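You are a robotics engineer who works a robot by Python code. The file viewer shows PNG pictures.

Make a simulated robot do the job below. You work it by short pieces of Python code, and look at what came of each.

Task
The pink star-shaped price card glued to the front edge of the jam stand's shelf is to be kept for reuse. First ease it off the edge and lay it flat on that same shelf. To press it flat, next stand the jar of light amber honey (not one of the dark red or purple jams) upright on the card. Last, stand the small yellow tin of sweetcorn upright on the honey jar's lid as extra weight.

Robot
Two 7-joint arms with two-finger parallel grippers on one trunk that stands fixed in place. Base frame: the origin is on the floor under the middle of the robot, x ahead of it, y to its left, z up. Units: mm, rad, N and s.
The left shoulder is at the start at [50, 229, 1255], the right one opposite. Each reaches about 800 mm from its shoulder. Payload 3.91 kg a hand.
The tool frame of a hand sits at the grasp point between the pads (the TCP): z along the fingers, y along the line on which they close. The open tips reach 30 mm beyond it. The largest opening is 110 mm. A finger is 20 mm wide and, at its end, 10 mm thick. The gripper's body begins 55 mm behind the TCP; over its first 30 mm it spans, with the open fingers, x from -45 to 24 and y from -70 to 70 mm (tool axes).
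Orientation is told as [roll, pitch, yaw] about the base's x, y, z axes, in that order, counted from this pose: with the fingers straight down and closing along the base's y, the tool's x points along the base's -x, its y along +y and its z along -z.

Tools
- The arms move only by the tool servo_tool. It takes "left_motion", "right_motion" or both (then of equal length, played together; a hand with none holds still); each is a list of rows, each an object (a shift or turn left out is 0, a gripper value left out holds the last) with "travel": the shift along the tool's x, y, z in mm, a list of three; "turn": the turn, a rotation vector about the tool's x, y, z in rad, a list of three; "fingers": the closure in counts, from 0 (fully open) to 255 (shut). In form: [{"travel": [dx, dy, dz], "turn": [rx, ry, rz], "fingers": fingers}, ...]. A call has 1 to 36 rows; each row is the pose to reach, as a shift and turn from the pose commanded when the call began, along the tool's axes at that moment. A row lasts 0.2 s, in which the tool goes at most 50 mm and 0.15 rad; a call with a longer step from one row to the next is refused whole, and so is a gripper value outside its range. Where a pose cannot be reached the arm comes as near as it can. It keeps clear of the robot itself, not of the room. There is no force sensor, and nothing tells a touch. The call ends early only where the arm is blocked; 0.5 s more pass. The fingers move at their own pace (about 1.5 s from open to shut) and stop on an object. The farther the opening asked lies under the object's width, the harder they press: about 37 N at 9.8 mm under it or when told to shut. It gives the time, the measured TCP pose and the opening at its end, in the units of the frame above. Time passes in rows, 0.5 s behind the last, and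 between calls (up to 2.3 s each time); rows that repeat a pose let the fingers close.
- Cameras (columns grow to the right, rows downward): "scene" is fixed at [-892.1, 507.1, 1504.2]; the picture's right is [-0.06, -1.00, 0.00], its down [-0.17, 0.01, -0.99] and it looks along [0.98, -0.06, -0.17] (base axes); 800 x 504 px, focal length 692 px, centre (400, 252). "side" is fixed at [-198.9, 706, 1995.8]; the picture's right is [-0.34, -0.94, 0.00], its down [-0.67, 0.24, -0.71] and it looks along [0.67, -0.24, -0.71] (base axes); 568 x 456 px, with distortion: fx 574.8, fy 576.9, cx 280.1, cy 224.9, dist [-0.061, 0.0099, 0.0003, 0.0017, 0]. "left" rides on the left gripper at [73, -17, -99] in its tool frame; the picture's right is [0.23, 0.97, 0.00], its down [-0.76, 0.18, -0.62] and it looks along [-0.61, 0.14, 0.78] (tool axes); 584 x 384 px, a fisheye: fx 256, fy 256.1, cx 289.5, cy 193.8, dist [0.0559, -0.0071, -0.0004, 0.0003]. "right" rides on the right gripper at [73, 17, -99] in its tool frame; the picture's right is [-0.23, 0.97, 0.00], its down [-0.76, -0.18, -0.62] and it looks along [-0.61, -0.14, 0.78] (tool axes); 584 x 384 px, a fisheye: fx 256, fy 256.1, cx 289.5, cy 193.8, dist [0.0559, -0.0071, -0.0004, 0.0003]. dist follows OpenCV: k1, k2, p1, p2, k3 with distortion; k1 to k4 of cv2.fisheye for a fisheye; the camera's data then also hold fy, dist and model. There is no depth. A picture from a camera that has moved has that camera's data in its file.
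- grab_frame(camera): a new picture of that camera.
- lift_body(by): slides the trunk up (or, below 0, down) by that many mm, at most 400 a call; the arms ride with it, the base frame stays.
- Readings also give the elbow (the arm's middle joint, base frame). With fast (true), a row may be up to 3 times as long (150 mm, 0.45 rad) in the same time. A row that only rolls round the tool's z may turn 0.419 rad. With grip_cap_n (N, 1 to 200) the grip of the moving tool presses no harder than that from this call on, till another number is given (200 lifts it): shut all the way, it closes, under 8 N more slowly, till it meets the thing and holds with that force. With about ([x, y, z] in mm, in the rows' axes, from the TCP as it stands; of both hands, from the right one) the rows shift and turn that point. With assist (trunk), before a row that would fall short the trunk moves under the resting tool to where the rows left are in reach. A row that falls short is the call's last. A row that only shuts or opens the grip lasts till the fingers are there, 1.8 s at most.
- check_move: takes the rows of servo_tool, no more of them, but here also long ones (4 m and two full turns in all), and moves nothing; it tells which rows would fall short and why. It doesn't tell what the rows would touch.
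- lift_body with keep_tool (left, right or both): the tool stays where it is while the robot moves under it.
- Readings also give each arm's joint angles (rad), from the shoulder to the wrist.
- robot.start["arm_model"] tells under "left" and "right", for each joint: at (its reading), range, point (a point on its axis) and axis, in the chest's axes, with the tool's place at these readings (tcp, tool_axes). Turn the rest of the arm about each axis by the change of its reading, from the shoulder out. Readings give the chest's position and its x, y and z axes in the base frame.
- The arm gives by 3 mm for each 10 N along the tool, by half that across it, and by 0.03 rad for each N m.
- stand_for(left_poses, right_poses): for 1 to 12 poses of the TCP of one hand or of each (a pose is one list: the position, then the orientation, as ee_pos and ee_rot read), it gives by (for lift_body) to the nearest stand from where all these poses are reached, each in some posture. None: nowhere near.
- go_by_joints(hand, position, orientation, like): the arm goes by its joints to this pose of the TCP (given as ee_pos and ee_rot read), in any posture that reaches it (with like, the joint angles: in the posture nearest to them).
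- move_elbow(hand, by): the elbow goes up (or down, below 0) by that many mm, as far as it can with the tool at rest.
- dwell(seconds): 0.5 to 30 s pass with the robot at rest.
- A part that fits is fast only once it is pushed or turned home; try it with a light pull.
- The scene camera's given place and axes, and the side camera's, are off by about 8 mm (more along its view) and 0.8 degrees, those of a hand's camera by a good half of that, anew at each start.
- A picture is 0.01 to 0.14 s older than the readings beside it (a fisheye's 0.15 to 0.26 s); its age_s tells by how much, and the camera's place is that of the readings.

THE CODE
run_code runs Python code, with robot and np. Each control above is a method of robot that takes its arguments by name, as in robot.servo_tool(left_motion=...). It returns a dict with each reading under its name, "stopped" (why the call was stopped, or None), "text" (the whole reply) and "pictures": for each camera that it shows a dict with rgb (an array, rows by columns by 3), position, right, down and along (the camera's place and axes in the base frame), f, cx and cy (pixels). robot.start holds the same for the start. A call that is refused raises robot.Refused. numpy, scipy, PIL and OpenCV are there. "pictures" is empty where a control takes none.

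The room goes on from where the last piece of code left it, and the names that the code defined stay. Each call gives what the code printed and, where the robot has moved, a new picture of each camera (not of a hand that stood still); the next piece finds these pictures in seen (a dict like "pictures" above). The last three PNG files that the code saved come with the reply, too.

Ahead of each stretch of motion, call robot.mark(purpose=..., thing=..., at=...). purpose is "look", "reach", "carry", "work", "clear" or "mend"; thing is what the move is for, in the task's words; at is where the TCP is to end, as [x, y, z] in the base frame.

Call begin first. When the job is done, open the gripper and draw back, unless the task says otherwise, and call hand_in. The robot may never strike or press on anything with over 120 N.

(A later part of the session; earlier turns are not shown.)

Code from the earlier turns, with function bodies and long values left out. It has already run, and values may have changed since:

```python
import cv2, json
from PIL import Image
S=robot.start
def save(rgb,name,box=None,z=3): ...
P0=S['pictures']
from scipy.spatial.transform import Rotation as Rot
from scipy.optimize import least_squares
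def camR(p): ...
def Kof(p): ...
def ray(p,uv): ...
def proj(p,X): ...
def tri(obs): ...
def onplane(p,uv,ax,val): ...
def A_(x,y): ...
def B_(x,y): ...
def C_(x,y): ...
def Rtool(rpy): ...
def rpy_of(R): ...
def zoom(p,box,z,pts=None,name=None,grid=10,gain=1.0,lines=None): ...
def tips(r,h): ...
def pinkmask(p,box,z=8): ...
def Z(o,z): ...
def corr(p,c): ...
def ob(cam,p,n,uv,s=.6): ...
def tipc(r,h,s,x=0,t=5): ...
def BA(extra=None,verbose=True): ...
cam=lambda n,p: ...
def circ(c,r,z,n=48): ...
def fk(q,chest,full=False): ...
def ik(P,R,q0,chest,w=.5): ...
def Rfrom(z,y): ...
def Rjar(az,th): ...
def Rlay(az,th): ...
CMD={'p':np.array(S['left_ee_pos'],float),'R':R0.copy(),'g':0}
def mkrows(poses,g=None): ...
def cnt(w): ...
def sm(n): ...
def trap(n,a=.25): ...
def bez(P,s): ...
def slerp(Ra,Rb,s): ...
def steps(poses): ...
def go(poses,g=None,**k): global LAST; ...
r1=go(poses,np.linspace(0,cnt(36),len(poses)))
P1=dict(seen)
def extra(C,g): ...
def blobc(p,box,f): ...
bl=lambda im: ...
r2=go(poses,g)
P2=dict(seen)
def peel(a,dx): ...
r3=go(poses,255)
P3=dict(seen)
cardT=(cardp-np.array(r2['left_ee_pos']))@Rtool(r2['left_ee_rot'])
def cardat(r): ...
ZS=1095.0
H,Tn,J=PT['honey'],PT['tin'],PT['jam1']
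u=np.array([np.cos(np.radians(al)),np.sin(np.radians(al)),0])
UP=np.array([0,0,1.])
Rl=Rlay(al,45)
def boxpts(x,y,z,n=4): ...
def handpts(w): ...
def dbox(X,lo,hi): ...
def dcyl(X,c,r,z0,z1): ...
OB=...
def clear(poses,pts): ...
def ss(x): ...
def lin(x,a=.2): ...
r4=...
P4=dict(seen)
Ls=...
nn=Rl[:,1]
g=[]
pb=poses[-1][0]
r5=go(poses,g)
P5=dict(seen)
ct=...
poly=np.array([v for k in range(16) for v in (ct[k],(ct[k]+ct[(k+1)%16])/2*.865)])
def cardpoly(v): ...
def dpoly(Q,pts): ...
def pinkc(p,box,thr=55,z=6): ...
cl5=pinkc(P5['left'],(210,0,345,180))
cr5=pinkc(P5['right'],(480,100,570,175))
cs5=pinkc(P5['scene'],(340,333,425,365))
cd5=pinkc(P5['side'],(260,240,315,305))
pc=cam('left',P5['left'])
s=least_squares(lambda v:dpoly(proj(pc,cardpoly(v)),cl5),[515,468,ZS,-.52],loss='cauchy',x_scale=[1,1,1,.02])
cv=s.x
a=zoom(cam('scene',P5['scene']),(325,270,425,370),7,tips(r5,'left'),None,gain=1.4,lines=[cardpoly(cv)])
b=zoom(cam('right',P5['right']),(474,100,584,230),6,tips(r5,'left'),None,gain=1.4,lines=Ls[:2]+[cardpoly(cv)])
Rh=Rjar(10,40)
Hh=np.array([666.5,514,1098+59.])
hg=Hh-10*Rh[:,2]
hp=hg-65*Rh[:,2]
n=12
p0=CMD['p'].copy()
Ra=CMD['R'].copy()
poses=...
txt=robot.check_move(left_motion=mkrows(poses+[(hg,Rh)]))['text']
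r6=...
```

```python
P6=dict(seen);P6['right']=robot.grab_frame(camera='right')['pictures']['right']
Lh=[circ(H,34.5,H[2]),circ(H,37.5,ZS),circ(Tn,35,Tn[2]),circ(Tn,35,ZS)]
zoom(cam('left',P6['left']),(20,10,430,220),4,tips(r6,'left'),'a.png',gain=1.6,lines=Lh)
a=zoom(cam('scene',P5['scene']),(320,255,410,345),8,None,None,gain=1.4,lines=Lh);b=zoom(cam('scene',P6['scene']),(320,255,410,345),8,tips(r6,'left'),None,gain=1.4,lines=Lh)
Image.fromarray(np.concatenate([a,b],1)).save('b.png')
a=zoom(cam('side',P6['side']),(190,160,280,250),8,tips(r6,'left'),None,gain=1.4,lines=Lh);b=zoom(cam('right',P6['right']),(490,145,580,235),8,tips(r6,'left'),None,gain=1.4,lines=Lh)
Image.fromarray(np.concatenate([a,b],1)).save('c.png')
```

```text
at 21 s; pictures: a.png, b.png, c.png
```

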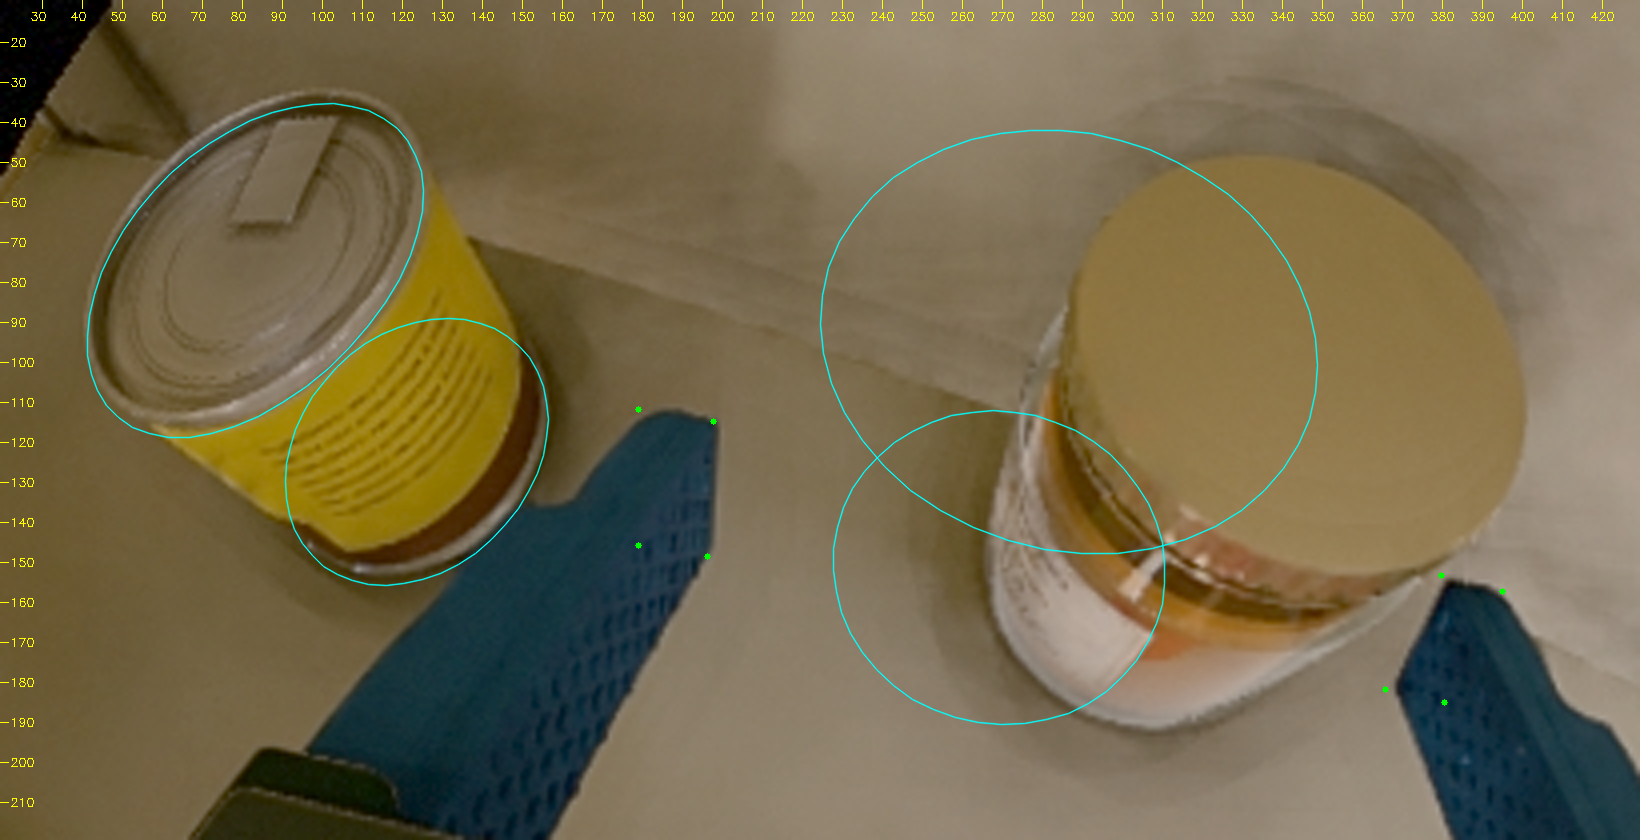

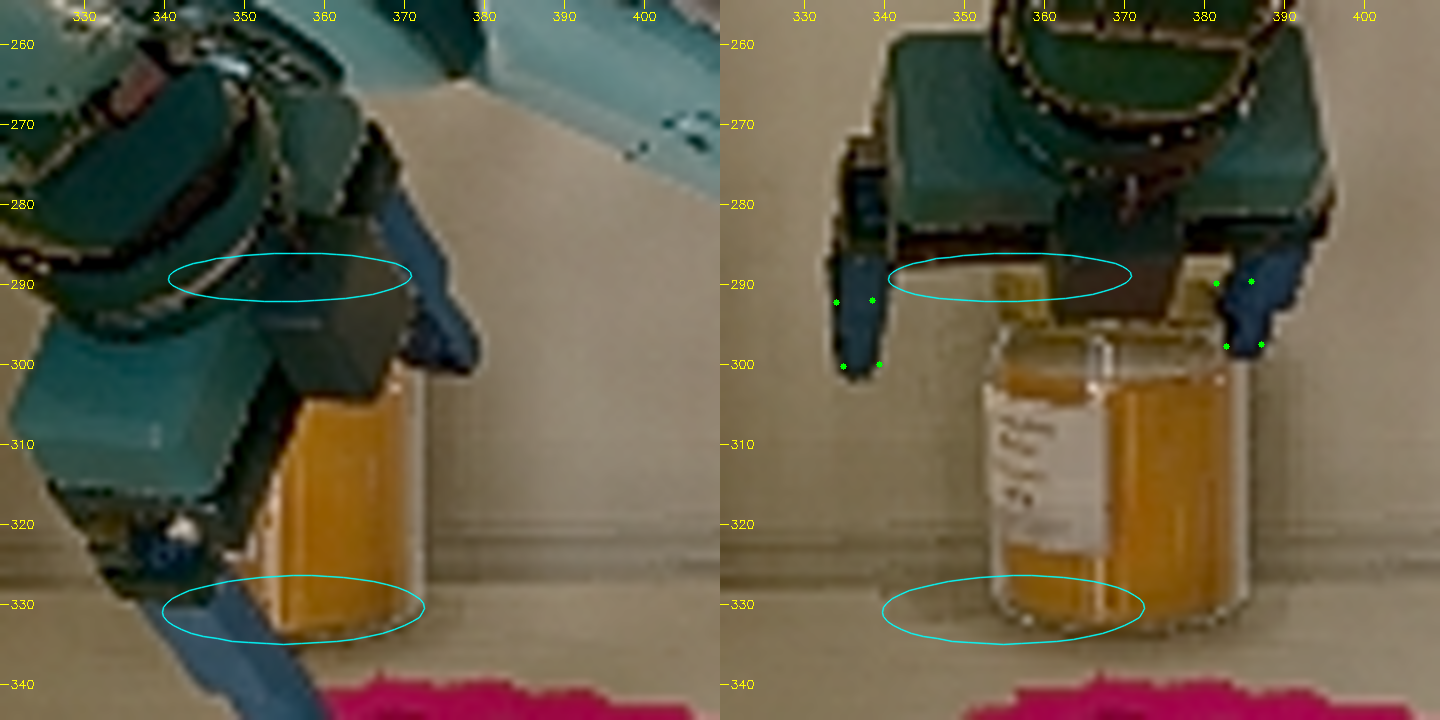

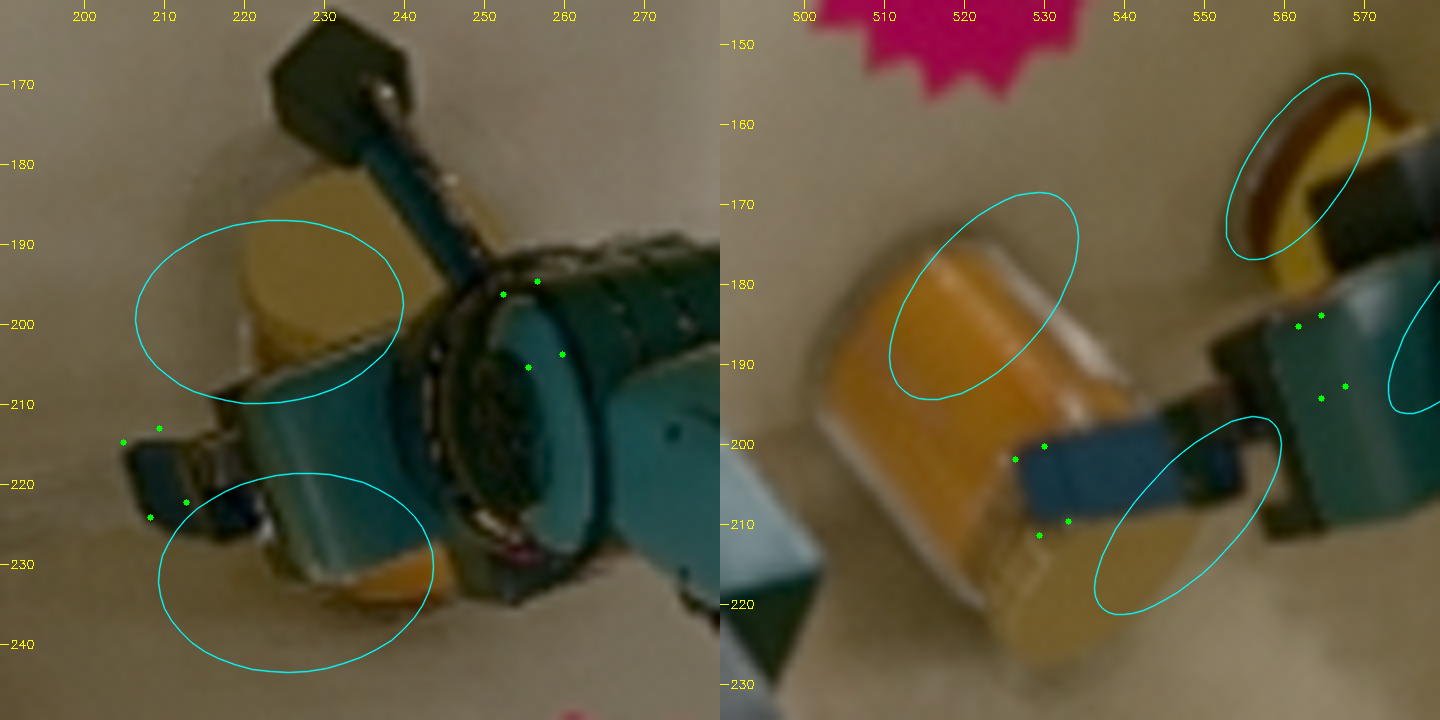

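```python
z4=Z((20,10),4);pc=cam('left',P6['left'])
lid=[z4(*v) for v in [(1072,320),(1090,250),(1150,182),(1250,155),(1350,175),(1440,235),(1505,320),(1526,410),(1505,500),(1440,555),(1350,571),(1260,552),(1170,500),(1100,420)]]
bot=[z4(*v) for v in [(989,560),(1000,635),(1045,695),(1100,724),(1160,730)]]
def fitc(pc,uvs,z): 
    X=np.array([onplane(pc,uv,2,z) for uv in uvs])[:,:2]
    s=least_squares(lambda v:np.linalg.norm(X-v[:2],axis=1)-v[2],np.r_[X.mean(0),35]);return s.x,np.abs(s.fun).max()
for z in (1190,1193,1196,1199): print('lid',z,fitc(pc,lid,z))
for z in (1095,1098,1101): print('bot',z,fitc(pc,bot,z))
tt=[z4(*v) for v in [(84,330),(108,235),(170,150),(250,102),(320,89),(390,112),(429,170),(420,255),(370,335),(290,398),(190,431),(120,410)]]
tb=[z4(*v) for v in [(545,400),(538,470),(490,535),(430,568),(370,575),(320,558)]]
for z in (1170,1173,1176,1179): print('tin top',z,fitc(pc,tt,z))
for z in (1095,1098): print('tin bot',z,fitc(pc,tb,z))
print(tips(r6,'left'))
print('scene',onplane(cam('scene',P6['scene']),Z((320,255),8)(1118-720,500),0,670))
q_=robot.grab_frame(camera='left')['pictures']['left']
print('diff',np.abs(cv2.GaussianBlur(q_['rgb'].astype(float)-P6['left']['rgb'],(5,5),0)).max())
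```

```text
lid 1190 (array([677.01, 484.49,  35.82]), np.float64(0.5344328944830536))
lid 1193 (array([674.63, 485.18,  34.92]), np.float64(0.5210854038532347))
lid 1196 (array([672.24, 485.88,  34.03]), np.float64(0.5077379132520292))
lid 1199 (array([669.86, 486.57,  33.13]), np.float64(0.494390422725985))
bot 1095 (array([669.95, 487.06,  34.06]), np.float64(0.057162885304222755))
bot 1098 (array([668.72, 487.41,  33.59]), np.float64(0.056365708072284804))
bot 1101 (array([667.49, 487.77,  33.11]), np.float64(0.055568530803888905))
tin top 1170 (array([646.27, 665.73,  37.9 ]), np.float64(2.177428249567896))
tin top 1173 (array([644.89, 662.45,  37.09]), np.float64(2.130808983212262))
tin top 1176 (array([643.5 , 659.17,  36.28]), np.float64(2.0841897178504))
tin top 1179 (array([642.12, 655.88,  35.47]), np.float64(2.0375704518888185))
tin bot 1095 (array([643.89, 661.23,  34.82]), np.float64(0.6203039876474037))
tin bot 1098 (array([643.02, 659.16,  34.33]), np.float64(0.6116534060850114))
[[ 618.25  553.56 1177.36]
 [ 630.88  555.78 1192.71]
 [ 616.53  563.41 1177.36]
 [ 629.16  565.63 1192.71]
 [ 635.09  457.12 1177.43]
 [ 647.72  459.33 1192.78]
 [ 636.81  447.27 1177.43]
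 [ 649.44  449.48 1192.78]]
scene [ 670.    487.39 1124.99]
diff 2.1796875
at 21 s; pictures: none, as the robot has not moved
```

```python
HP=[(S,P0),(r1,P1),(r2,P2),(r3,P3),(r4,P4),(r5,P5),(r6,P6)]
mp=np.mean([Rtool(r['left_ee_rot']).T@(P['left']['position']-np.array(r['left_ee_pos'])) for r,P in HP],0)
mR=Rot.from_matrix([camR(P['left'])@Rtool(r['left_ee_rot']) for r,P in HP]).mean().as_matrix();print(mp,mR)
def lcam(p,pos=None,R=None):
    pos=CMD['p'] if pos is None else pos;R=CMD['R'] if R is None else R
    q=dict(p);q['position']=pos+R@mp;q['right'],q['down'],q['along']=mR@R.T;return cam('left',q)
pc=lcam(P6['left']);TIN6=pc
for z in (1193,1196,1199): print('lid',z,fitc(pc,lid,z))
Hc=fitc(pc,lid,1196.3)[0];H=np.array([Hc[0]-.5,Hc[1],1196.3])
Hh=np.array([H[0],H[1],1157.5]);hg=Hh-10*Rh[:,2]
p0=CMD['p'].copy();lat=(hg-p0)@Rh[:,1];print(lat,hg)
poses=[(bez([p0,p0+lat*Rh[:,1]*1.05,p0+lat*Rh[:,1]*1.05+5*Rh[:,2],hg-35*Rh[:,2],hg],s),Rh) for s in trap(10,.35)]
OB['honey']=lambda X:np.minimum(dcyl(X,H,37.5,ZS,1180),dcyl(X,H,34.5,ZS,1196.5))
print(steps(poses));clear([(p0,Rh)]+poses,handpts(98))
print(robot.check_move(left_motion=mkrows(poses))['text'])
```

```text
[ 73.72 -17.03 -98.73] [[ 0.23  0.97 -0.  ]
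 [-0.76  0.18 -0.62]
 [-0.61  0.14  0.78]]
lid 1193 (array([674.56, 487.05,  35.15]), np.float64(0.5275056670931804))
lid 1196 (array([672.18, 487.75,  34.26]), np.float64(0.5140899960237633))
lid 1199 (array([669.8 , 488.45,  33.37]), np.float64(0.500674324931083))
26.641714117519196 [ 663.9   486.49 1163.93]
(np.float64(15.3), 0.0, 10)
shelf 42
jam1 91
sign 128
wall [87 87 85 83 79 72 63 51 40 34 33]
honey [ 2  2  6 13 17 15 12 11 11 10  8]
tin 62
every row is in reach
at 21 s; pictures: scene, side
```

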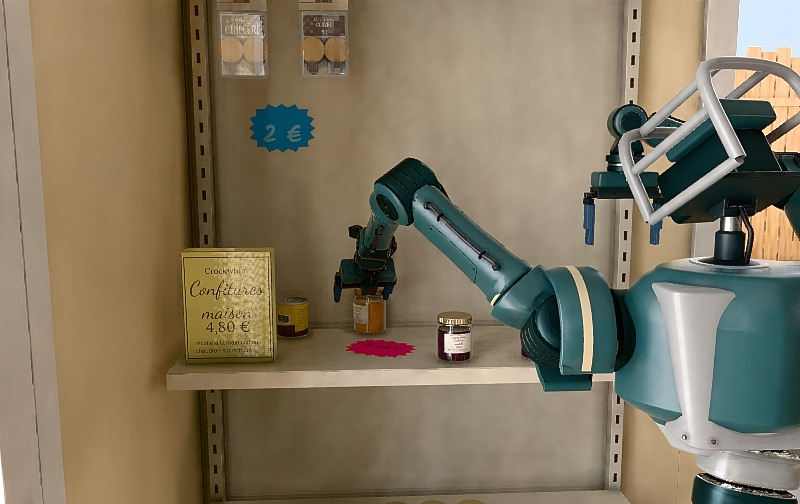

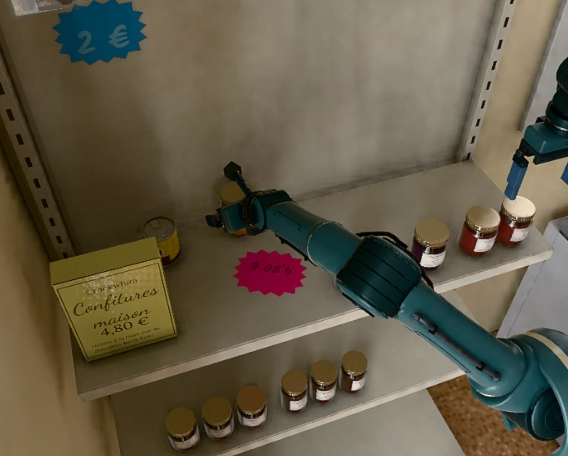

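```python
robot.mark(purpose='reach',thing='jar of light amber honey',at=[float(v) for v in hg])
r7=go(poses+[(hg,Rh)],[cnt(98)]*len(poses)+[cnt(58)])
```

```text
time_s: 24.0
left_ee_pos: [664.4, 485.1, 1163.1]
left_ee_rot: [0.003, 0.871, -2.967]
left_width: 74.0
left_joint angles: [-0.845, 2.494, 0.14, 1.204, -0.744, 0.237, 0.176]
left_elbow: [248.3, 413.9, 1408.7]
right_ee_pos: [351.9, 26.4, 1365.5]
right_ee_rot: [0.0, 0.0, 0.0]
right_width: 109.9
right_joint angles: [2.248, 0.129, -1.422, 1.379, 2.217, -1.883, 1.408]
right_elbow: [289.1, -248.0, 1453.8]
left joints allow a turn about the tool's z of: [3.491, -3.142]
trunk travel left (down, up): [-475.0, 28.0]
chest position: [0.3, 0.7, 1256.2]
chest axes: [[1.0, 0.0, -0.0001], [0.0, 1.0, 0.0001], [0.0001, -0.0001, 1.0]]
err [ 0.5  -1.39 -0.83] [-2.19  1.3  -2.24]
at 24 s; pictures: scene, left, side
```

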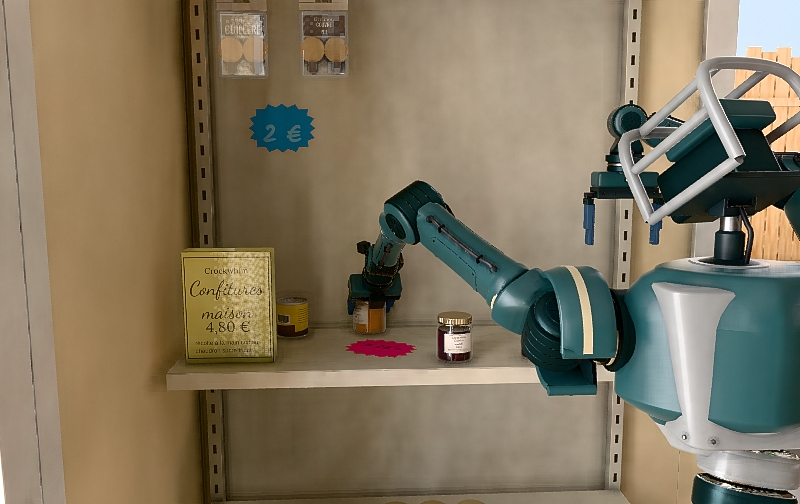

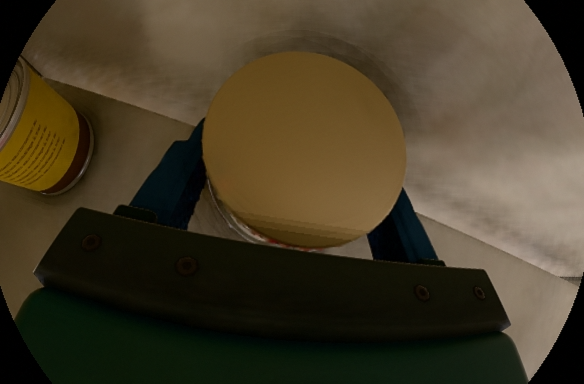

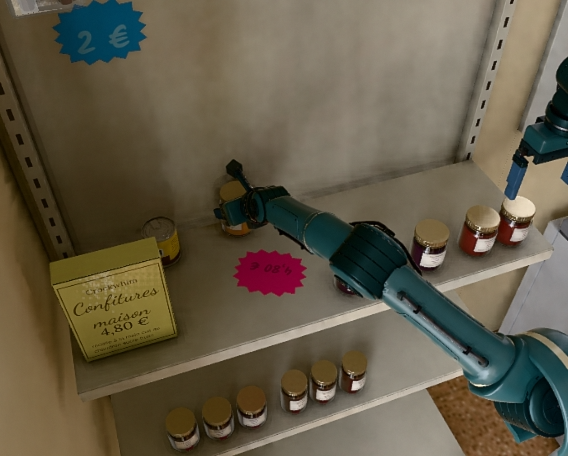

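```python
P7=dict(seen);pc=lcam(P7['left'])
def lidedge(p,c,angs,r0,r1):
    im=cv2.GaussianBlur(p['rgb'].astype(np.float32),(0,0),.7);f=(im[...,0]-im[...,2])/(im.sum(2)+30);out=[]
    from scipy.ndimage import map_coordinates
    for a in np.radians(angs):
        rr=np.arange(r0,r1,.25);v=map_coordinates(f,[c[1]+rr*np.sin(a),c[0]+rr*np.cos(a)],order=1);i=np.argmin(np.gradient(v));out.append((c[0]+rr[i]*np.cos(a),c[1]+rr[i]*np.sin(a)))
    return out
e7=lidedge(P7['left'],(304,150),list(range(-175,85,10)),85,115)
for z in (1194,1196,1198): print(z,fitc(pc,e7,z))
Hn=fitc(pc,e7,1196.3)[0]
zoom(pc,(170,30,440,280),4,None,'a.png',gain=1.6,lines=[circ(Hn,Hn[2],1196.3)])
pc5=lcam(P5['left'],pb-32*u+25*UP,Rl)
s=least_squares(lambda v:dpoly(proj(pc5,cardpoly(v)),cl5),cv,loss='cauchy',x_scale=[1,1,1,.02]);print('card (cmd frame)',s.x);cc=s.x
tgt=np.array([(cc[0]+521)/2,(cc[1]+467)/2])
pp=np.r_[hg[:2]+tgt-Hn[:2],hg[2]+1.5];print(pp)
poses=[(bez([hg,hg+[0,0,38],hg+[-20,0,30],pp+[20,0,30],pp+[0,0,30],pp+[0,0,10],pp],s),Rh) for s in trap(17,.35)]
jarT=(np.r_[circ(Hn,37.5,1097,16),circ(Hn,37.5,1180,16)]-hg)@Rh
OB.pop('honey');print(steps(poses));clear(poses,handpts(74));print('jar');clear(poses,jarT)
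txt=robot.check_move(left_motion=mkrows(poses))['text'];print(txt)
```

```text
1194 (array([673.76, 486.83,  36.26]), np.float64(0.6696070507922087))
1196 (array([672.73, 487.09,  35.3 ]), np.float64(0.6519111026765003))
1198 (array([671.7 , 487.36,  34.34]), np.float64(0.6342151547189587))
card (cmd frame) [ 524.14  465.53 1098.76   -0.53]
[ 513.89  465.62 1165.43]
(np.float64(26.1), 0.0, 17)
shelf 43
jam1 [105 107 111 112 105  92  77  63  50  40  34  31  29  29  29  29  29]
sign 151
wall [ 35  35  36  40  50  69  94 120 143 162 175 182 184 185 185 185 185]
tin 88
jar
shelf [ 3  6 12 20 27 30 32 32 30 27 22 17 11  7  5  4  4]
jam1 90
sign 174
wall [ 26  26  27  31  41  60  85 111 134 153 166 173 175 176 176 176 176]
tin 103
every row is in reach
at 24 s; pictures: scene, side, a.png
```

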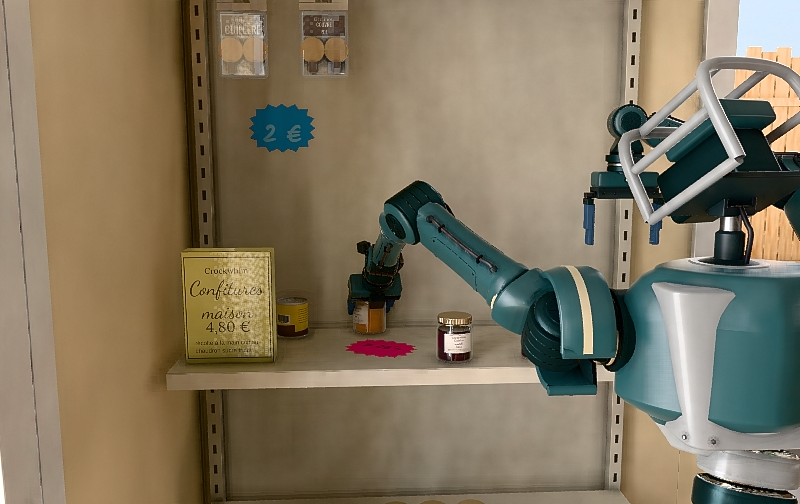

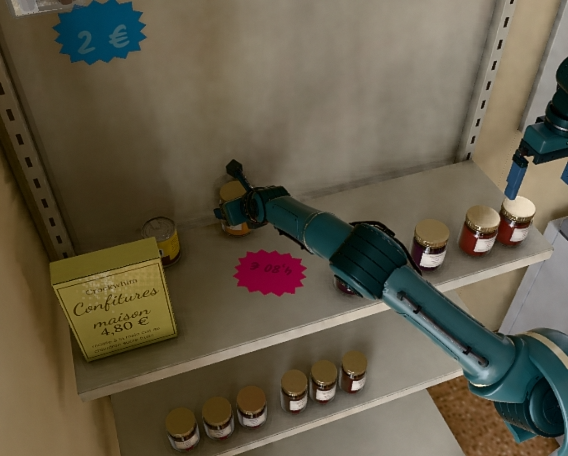

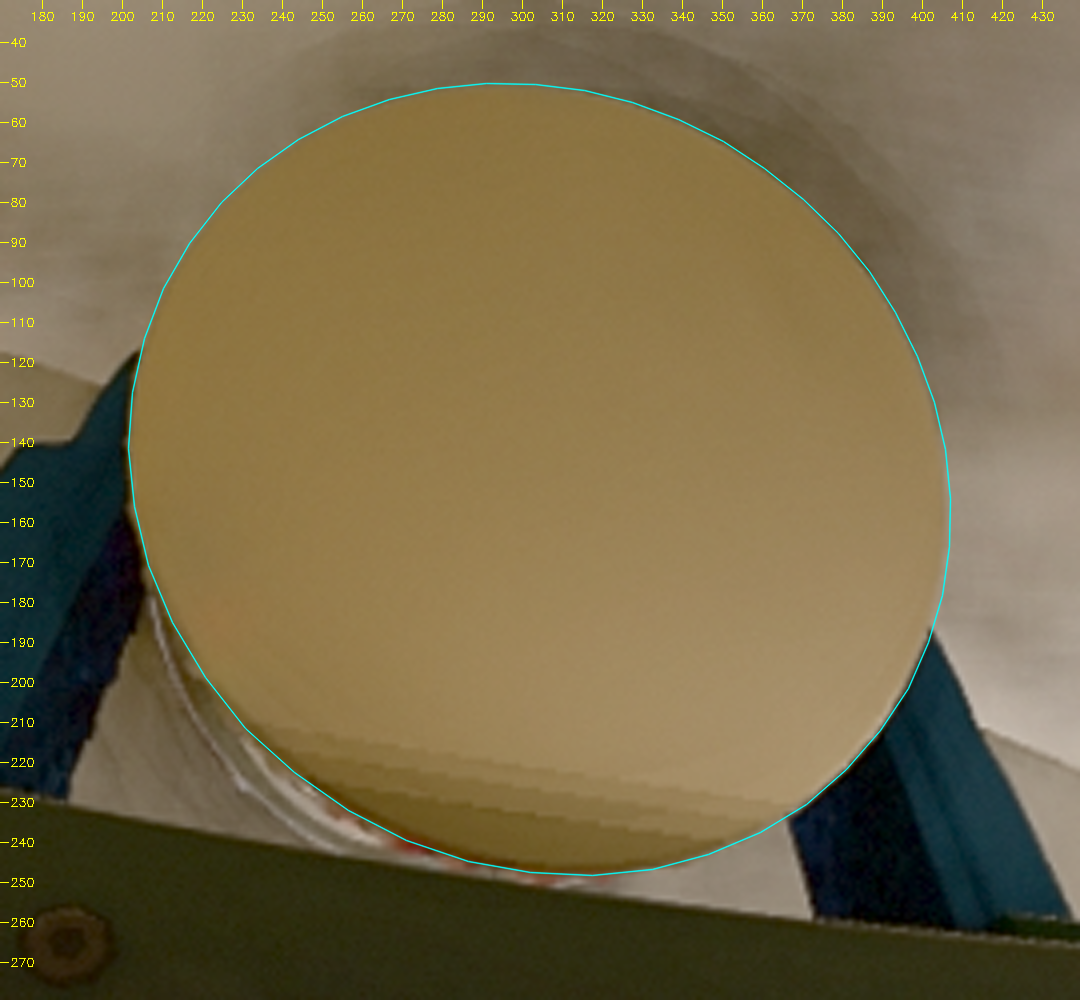

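```python
robot.mark(purpose='carry',thing='jar of light amber honey',at=[float(v) for v in pp])
r8=go(poses,cnt(58))
```

```text
time_s: 28.4
left_ee_pos: [514.2, 465.1, 1165.9]
left_ee_rot: [0.003, 0.87, -2.966]
left_width: 74.0
left_joint angles: [-0.216, 2.234, -0.159, 1.911, -1.995, 0.342, 1.208]
left_elbow: [111.1, 475.6, 1435.0]
right_ee_pos: [352.7, 27.5, 1366.7]
right_ee_rot: [0.0, 0.0, 0.0]
right_width: 109.9
right_joint angles: [2.248, 0.127, -1.422, 1.377, 2.217, -1.885, 1.408]
right_elbow: [289.1, -248.0, 1453.8]
left joints allow a turn about the tool's z of: [5.236, -2.094]
trunk travel left (down, up): [-475.0, 28.0]
chest position: [-0.5, 1.0, 1255.3]
chest axes: [[1.0, 0.0, -0.0006], [0.0, 1.0, -0.0005], [0.0006, 0.0005, 1.0]]
err [ 0.31 -0.52  0.47] [-2.37  2.29 -1.24]
at 28 s; pictures: scene, left, side
```

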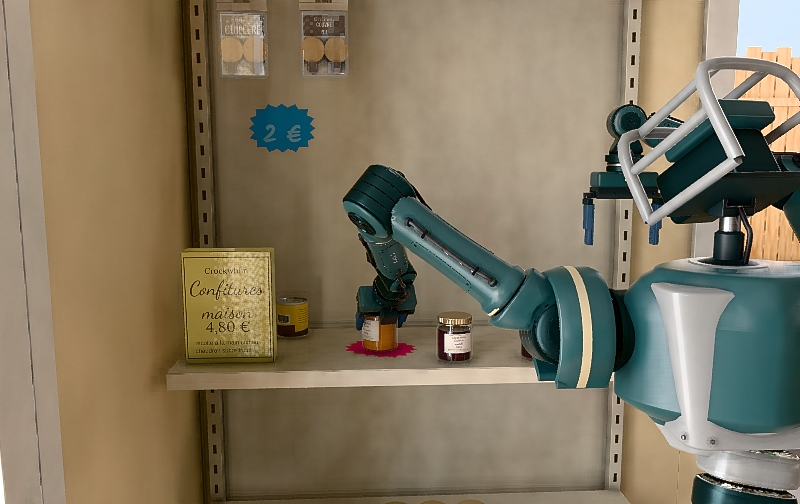

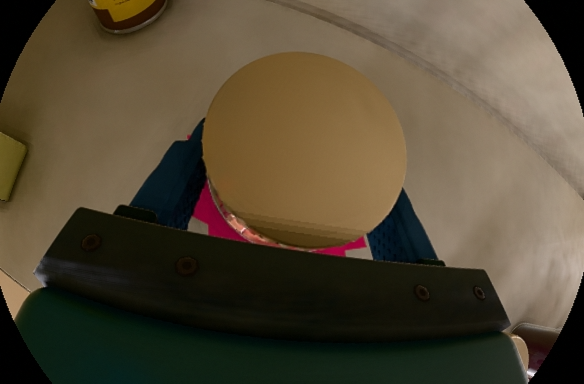

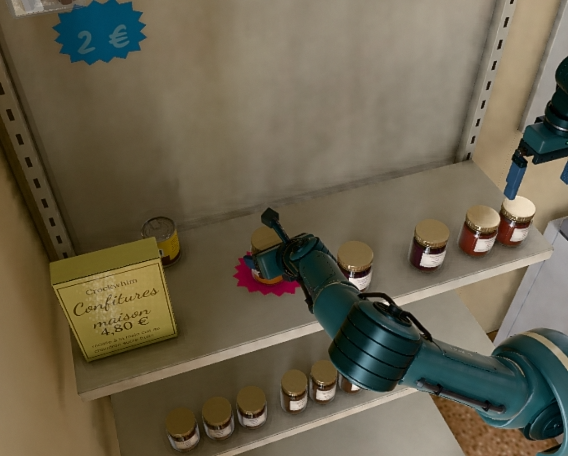

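```python
P8=dict(seen);P8['right']=robot.grab_frame(camera='right')['pictures']['right']
cw=np.array([521,467,1096.])
a=zoom(cam('scene',P8['scene']),(335,290,425,370),9,None,None,gain=1.4,lines=[circ(cw,36.5,1096)]);b=zoom(cam('right',P8['right']),(490,95,580,175),9,None,None,gain=1.4,lines=[circ(cw,36.5,1096)])
Image.fromarray(np.concatenate([a,b],1)).save('a.png')
pc8=lcam(P8['left']);e8=lidedge(P8['left'],(304,150),list(range(-175,85,10)),85,115);print('lid',fitc(pc8,e8,1199.5))
for z in (1173,1176,1179): print('tin top',z,fitc(TIN6,tt,z))
for z in (1095,1098): print('tin bot',z,fitc(TIN6,tb,z))
Tn=np.array([643.5,661,1176.])
zoom(pc8,(0,0,260,240),4,None,'b.png',gain=1.5,lines=[circ(Tn,35,1097),cardpoly(cc)])
zoom(lcam(P7['left'],hg,Rh),(0,30,160,220),5,None,'c.png',gain=1.5,lines=[circ(Tn,35,1097),circ(Tn,36,1176)])
ch=np.array(r8['chest position']);qq=np.array(r8['left_joint angles'])
for az,th in [(25,35),(30,35),(35,35),(30,40),(35,40),(30,30)]:
    R=Rjar(az,th);P=np.array([Tn[0],Tn[1],1150])-10*R[:,2]
    q2,e=ik(P,R,np.array([-.9,2.3,.1,.9,-.8,.3,.3]),ch);print(az,th,q2,round(e,1),fk(q2,ch,True)[2][[3,5]].ravel(),np.linalg.norm(fk(q2,ch,True)[2][5]-fk(q2,ch,True)[2][1]))
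```

```text
lid (array([520.33, 466.46,  34.64]), np.float64(1.7965509977611447))
tin top 1173 (array([644.49, 665.32,  37.29]), np.float64(2.1323644735494796))
tin top 1176 (array([643.11, 662.04,  36.48]), np.float64(2.085995393424298))
tin top 1179 (array([641.73, 658.76,  35.66]), np.float64(2.039626313883325))
tin bot 1095 (array([643.35, 663.79,  34.95]), np.float64(0.6237576864119276))
tin bot 1098 (array([642.48, 661.71,  34.46]), np.float64(0.6150927941855286))
25 35 [-1.04  2.27  0.29  0.83 -0.79  0.3   0.09] 0.0 [ 234.09  464.14 1342.56  495.04  591.7  1264.71] 573.954360114442
30 35 [-1.01  2.36  0.12  0.86 -0.8   0.26  0.31] 0.0 [ 247.08  447.55 1356.02  501.65  579.02 1264.71] 571.2650923977541
35 35 [-1.01  2.45 -0.04  0.87 -0.78  0.23  0.5 ] 0.0 [ 262.57  427.56 1365.21  509.33  566.97 1264.71] 570.1619691002362
30 40 [-1.06  2.35  0.23  0.75 -0.74  0.42  0.19] 0.0 [ 251.22  448.27 1345.72  510.84  584.34 1278.55] 582.1791752395009
35 40 [-1.05  2.41  0.12  0.76 -0.76  0.41  0.37] 0.0 [ 261.07  435.57 1352.69  518.03  573.06 1278.55] 581.1672274589885
30 30 [-0.98  2.42 -0.05  0.94 -0.76  0.07  0.4 ] 0.0 [ 252.93  436.72 1366.62  493.53  574.34 1249.99] 561.9246974432941
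at 28 s; pictures: a.png, b.png, c.png
```

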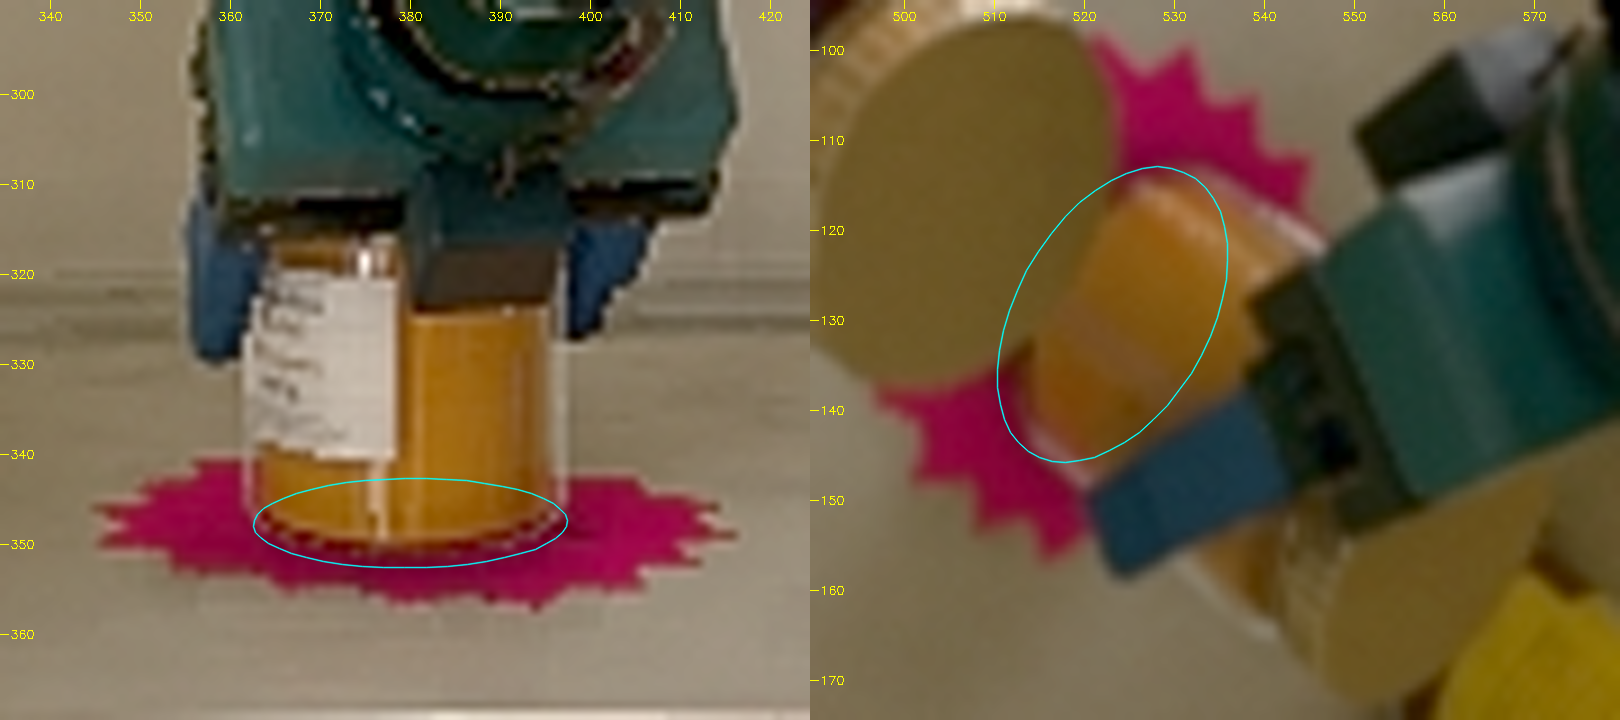

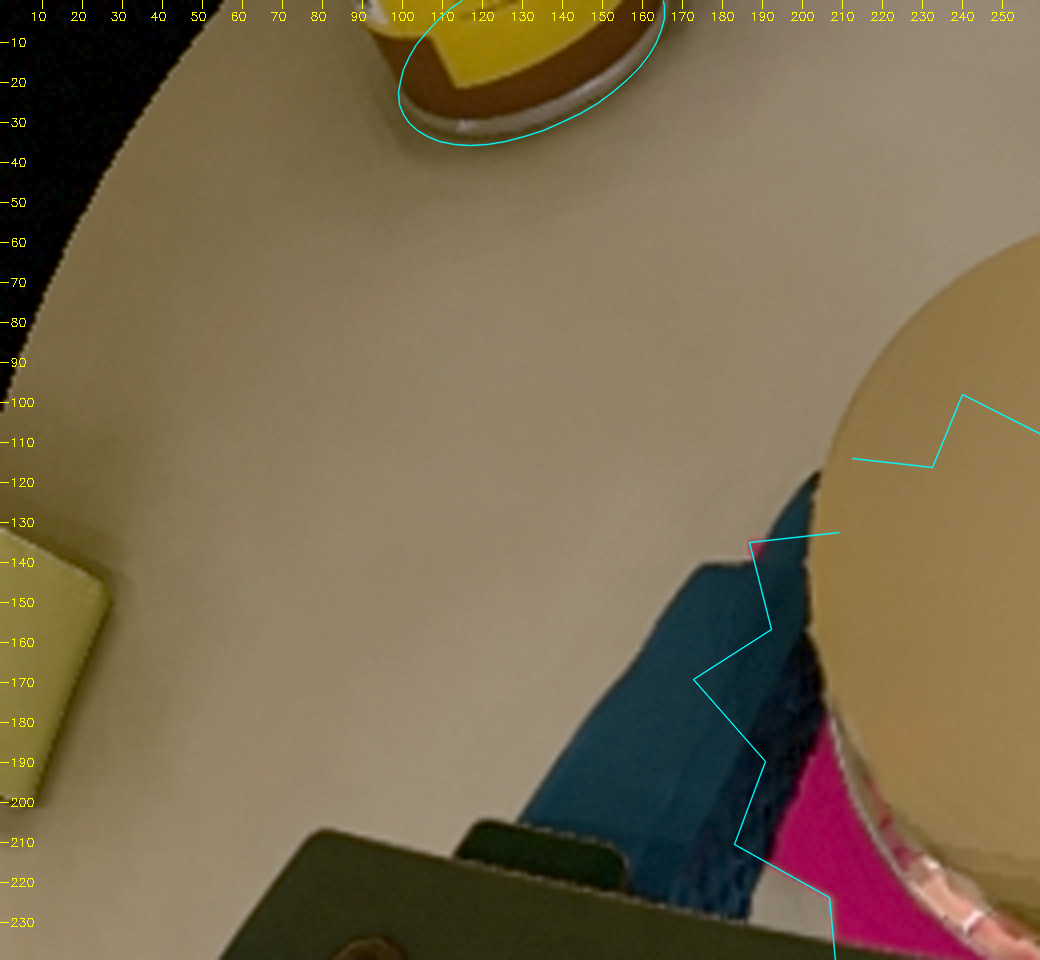

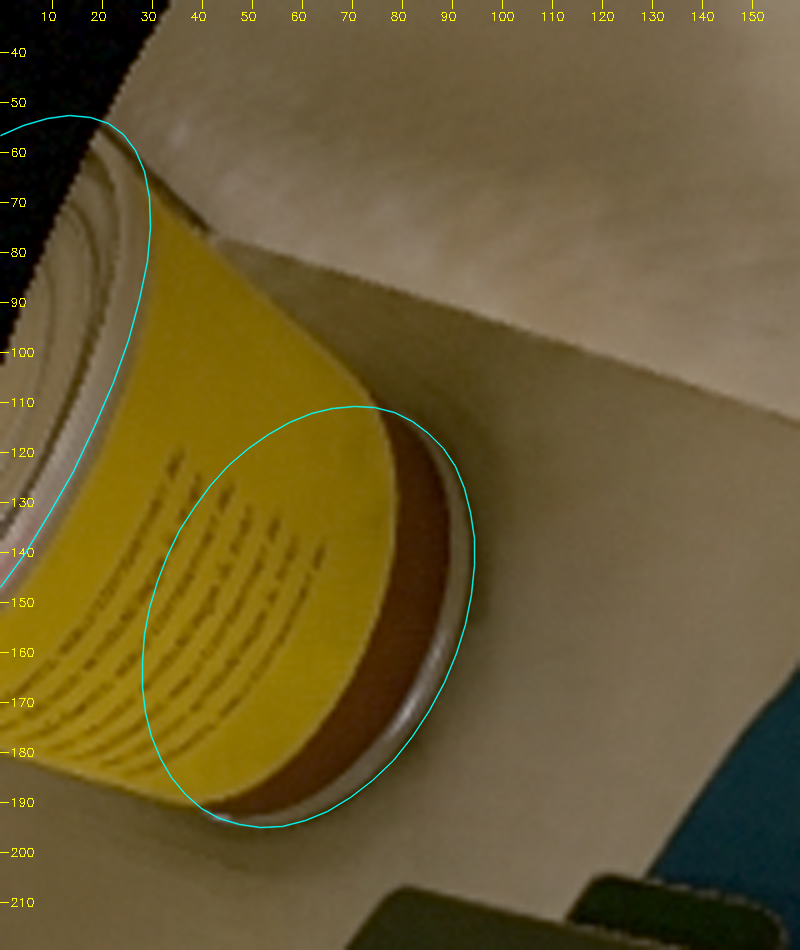

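```python
H=np.array([521.5,466.3,1199.5]);Tn=np.array([643.3,662,1176.])
OB['honey']=lambda X:np.minimum(dcyl(X,H,37.5,ZS,1183),dcyl(X,H,34.7,ZS,1200))
OB['tin']=lambda X:dcyl(X,Tn,35.5,ZS,1177)
Rt_=Rjar(33,38);tg=np.array([Tn[0],Tn[1],1143.])-8*Rt_[:,2];tp=tg-68*Rt_[:,2]
pr=pp-[0,0,.7]
rel=[(pr,Rh),(pr,Rh)];grel=[cnt(58),cnt(100)]
n=20
ctrl=[pr,pr-60*Rh[:,2]+[0,0,25],pr+[-50,0,125],[510,520,1290],[555,590,1275],tp-25*Rt_[:,2]+[0,0,10],tp]
poses=[(bez(ctrl,s),slerp(Rh,Rt_,lin((t-.25)/.6,.3))) for t,s in zip(np.arange(1,n+1)/n,trap(n,.25))]
print(steps(rel+poses),tp,tg);clear(poses+[(tg,Rt_)],handpts(100))
print(np.round([p for p,R in poses]).astype(int).T)
print(robot.check_move(left_motion=mkrows(rel+poses+[(tg,Rt_)]))['text'])
qq=np.array(r8['left_joint angles'])
for p,R in (poses+[(tg,Rt_)])[::2]:
    qq,e=ik(p,R,qq,ch);print(qq,round(e,1),fk(qq,ch,True)[2][3])
```

```text
(np.float64(23.5), 0.048, 22) [ 593.07  629.38 1189.79] [ 638.01  658.57 1147.93]
shelf [ 44  49  62  81 101 119 133 142 147 148 145 138 128 116 102  88  77  71  69  68  27]
jam1 [ 29  29  30  36  52  70  86  99 112 124 136 148 155 160 166 172 173 172 172 172 187]
sign [146 146 146 146 143 137 127 114  99  84  69  57  48  39  35  32  31  30  30  31  34]
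wall 40
tin [138 141 146 153 159 162 160 154 144 132 117 100  82  65  50  37  28  24  23  23  10]
honey [ 7 12 12 12 13 16 28 37 42 43 44 53 49 37 32 31 28 28 27 27 48]
[[ 513  509  502  493  486  484  486  493  502  514  526  539  551  563  573  582  588  591  593  593]
 [ 466  465  464  464  466  473  482  495  511  528  546  564  582  597  610  620  625  628  629  629]
 [1166 1171 1184 1202 1223 1241 1255 1264 1269 1270 1267 1260 1250 1237 1223 1209 1199 1193 1190 1190]]
every row is in reach
[-0.22  2.22 -0.15  1.91 -2.01  0.35  1.22] 0.0 [ 109.06  478.09 1432.53]
[-0.14  2.29 -0.22  1.95 -1.92  0.32  1.17] 0.0 [  96.26  467.1  1450.51]
[ 0.02  2.29 -0.25  1.96 -1.63  0.39  0.87] 0.0 [  64.25  466.14 1456.61]
[ 0.08  2.26 -0.22  1.9  -1.47  0.5   0.69] 0.0 [  52.5   472.28 1449.72]
[ 0.01  2.26 -0.17  1.78 -1.43  0.53  0.68] 0.0 [  66.83  470.49 1451.18]
[-0.13  2.28 -0.11  1.63 -1.42  0.52  0.72] 0.0 [  95.9   467.46 1450.15]
[-0.32  2.29 -0.06  1.47 -1.42  0.48  0.78] 0.0 [ 132.07  463.58 1442.73]
[-0.5   2.31 -0.02  1.33 -1.42  0.44  0.84] 0.0 [ 167.58  459.29 1428.48]
[-0.64  2.31  0.02  1.23 -1.4   0.4   0.85] 0.0 [ 190.27  458.78 1411.34]
[-0.68  2.31  0.04  1.19 -1.39  0.39  0.84] 0.0 [ 196.73  459.42 1404.29]
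[-1.1   2.3   0.38  0.79 -1.14  0.42  0.49] 0.0 [ 245.88  457.   1335.38]
at 28 s; pictures: scene, side
```

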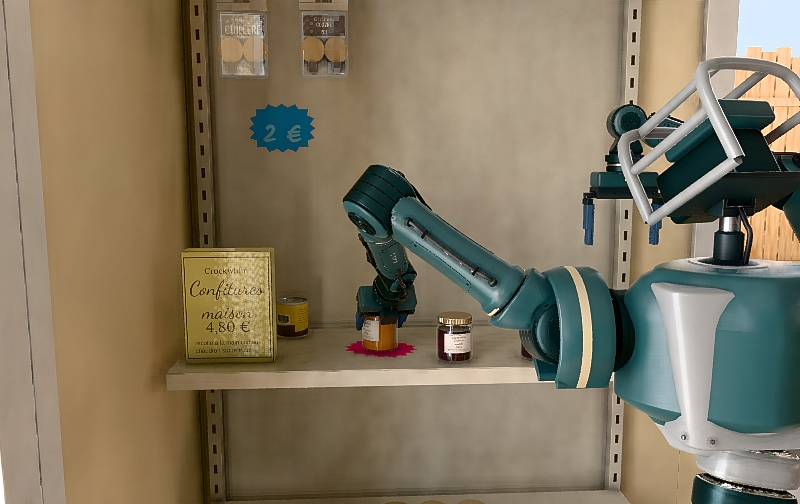

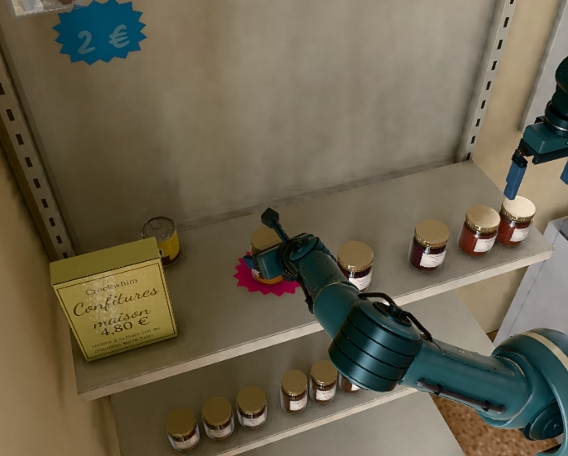

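```python
robot.mark(purpose='clear',thing='jar of light amber honey',at=[float(v) for v in pr])
r9=go(rel,grel)
l9=robot.grab_frame(camera='left')['pictures']['left'];pc9=lcam(l9)
e9=lidedge(l9,(304,150),list(range(-175,85,10)),85,115);f9=fitc(pc9,e9,1199.5);print('lid after release',f9)
if r9['stopped'] is None and r9['left_width']>95 and np.linalg.norm(f9[0][:2]-H[:2])<5:
    robot.mark(purpose='reach',thing='small yellow tin of sweetcorn',at=[float(v) for v in tg])
    r10=go(poses,cnt(100))
```

```text
time_s: 30.1
left_ee_pos: [513.6, 463.7, 1164.1]
left_ee_rot: [0.001, 0.873, -2.966]
left_width: 99.6
left_joint angles: [-0.216, 2.218, -0.155, 1.913, -2.018, 0.351, 1.215]
left_elbow: [109.9, 477.6, 1428.8]
right_ee_pos: [351.6, 26.9, 1366.7]
right_ee_rot: [0.0, 0.0, 0.0]
right_width: 109.9
right_joint angles: [2.248, 0.127, -1.422, 1.377, 2.217, -1.885, 1.408]
right_elbow: [289.1, -248.0, 1453.8]
left joints allow a turn about the tool's z of: [5.236, -2.094]
trunk travel left (down, up): [-475.0, 28.0]
chest position: [0.6, 0.1, 1253.6]
chest axes: [[1.0, 0.0, 0.0], [0.0, 1.0, -0.0001], [0.0, 0.0001, 1.0]]
err [-0.29 -1.92 -0.63] [-0.57 -0.44  0.29]
lid after release (array([520.05, 468.1 ,  33.98]), np.float64(2.482818254821943))
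time_s: 34.2
left_ee_pos: [592.8, 627.1, 1189.6]
left_ee_rot: [0.005, 0.908, -2.564]
left_width: 99.6
left_joint angles: [-0.681, 2.302, 0.045, 1.194, -1.386, 0.386, 0.831]
left_elbow: [196.8, 458.2, 1402.6]
right_ee_pos: [351.5, 26.8, 1366.8]
right_ee_rot: [0.0, 0.0, 0.0]
right_width: 109.9
right_joint angles: [2.25, 0.127, -1.422, 1.375, 2.217, -1.885, 1.408]
right_elbow: [291.1, -246.2, 1452.3]
left joints allow a turn about the tool's z of: [3.84, -2.793]
trunk travel left (down, up): [-475.0, 28.0]
chest position: [0.6, -0.0, 1253.4]
chest axes: [[1.0, 0.0, 0.0], [0.0, 1.0, 0.0], [0.0, 0.0, 1.0]]
err [-0.27 -2.28 -0.19] [-2.35 -2.04 -2.31]
at 34 s; pictures: scene, left, side
```

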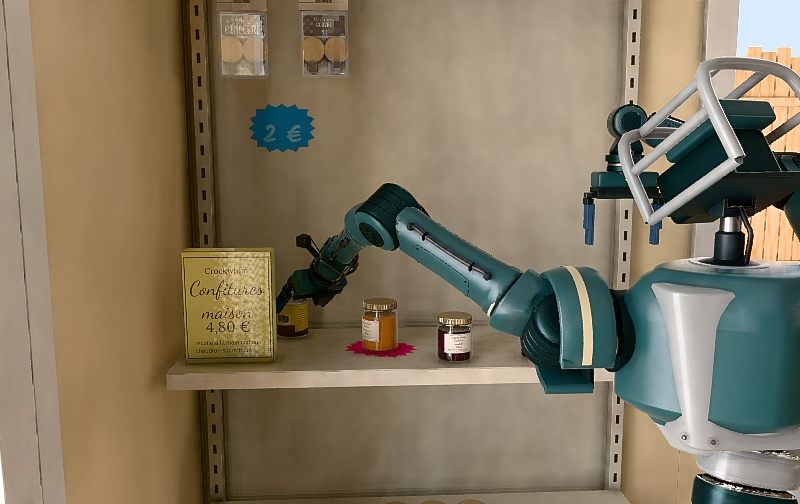

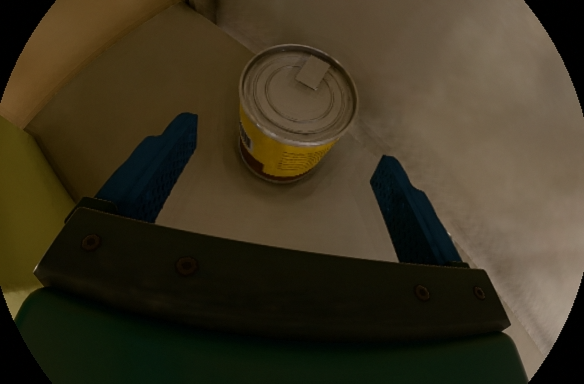

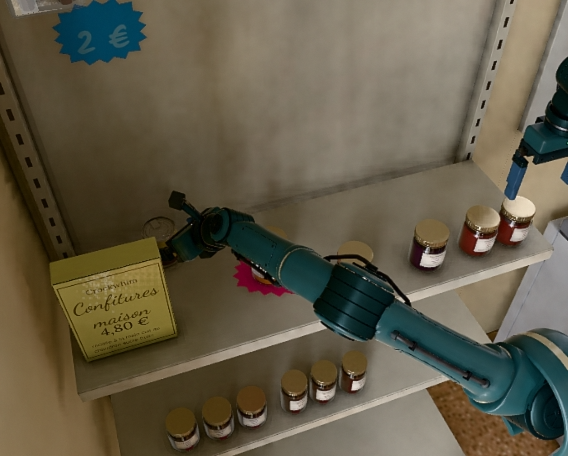

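```python
P10=dict(seen);P10['right']=robot.grab_frame(camera='right')['pictures']['right'];pc10=lcam(P10['left'])
zoom(pc10,(215,25,385,200),6,None,'a.png',gain=1.7,lines=[circ(Tn,36,1176),circ(Tn,35,1097)])
Lh=[circ(cw,34.5,1196),circ(cw,36.5,1096)]
a=zoom(cam('scene',P10['scene']),(335,285,425,365),9,None,None,gain=1.4,lines=Lh);b=zoom(cam('right',P10['right']),(494,100,584,180),9,None,None,gain=1.4,lines=Lh)
Image.fromarray(np.concatenate([a,b],1)).save('b.png')
zoom(pc9,(170,30,440,280),4,None,'c.png',gain=1.6,lines=[circ(f9[0],f9[0][2],1199.5)])
```

```text
at 34 s; pictures: a.png, b.png, c.png
```

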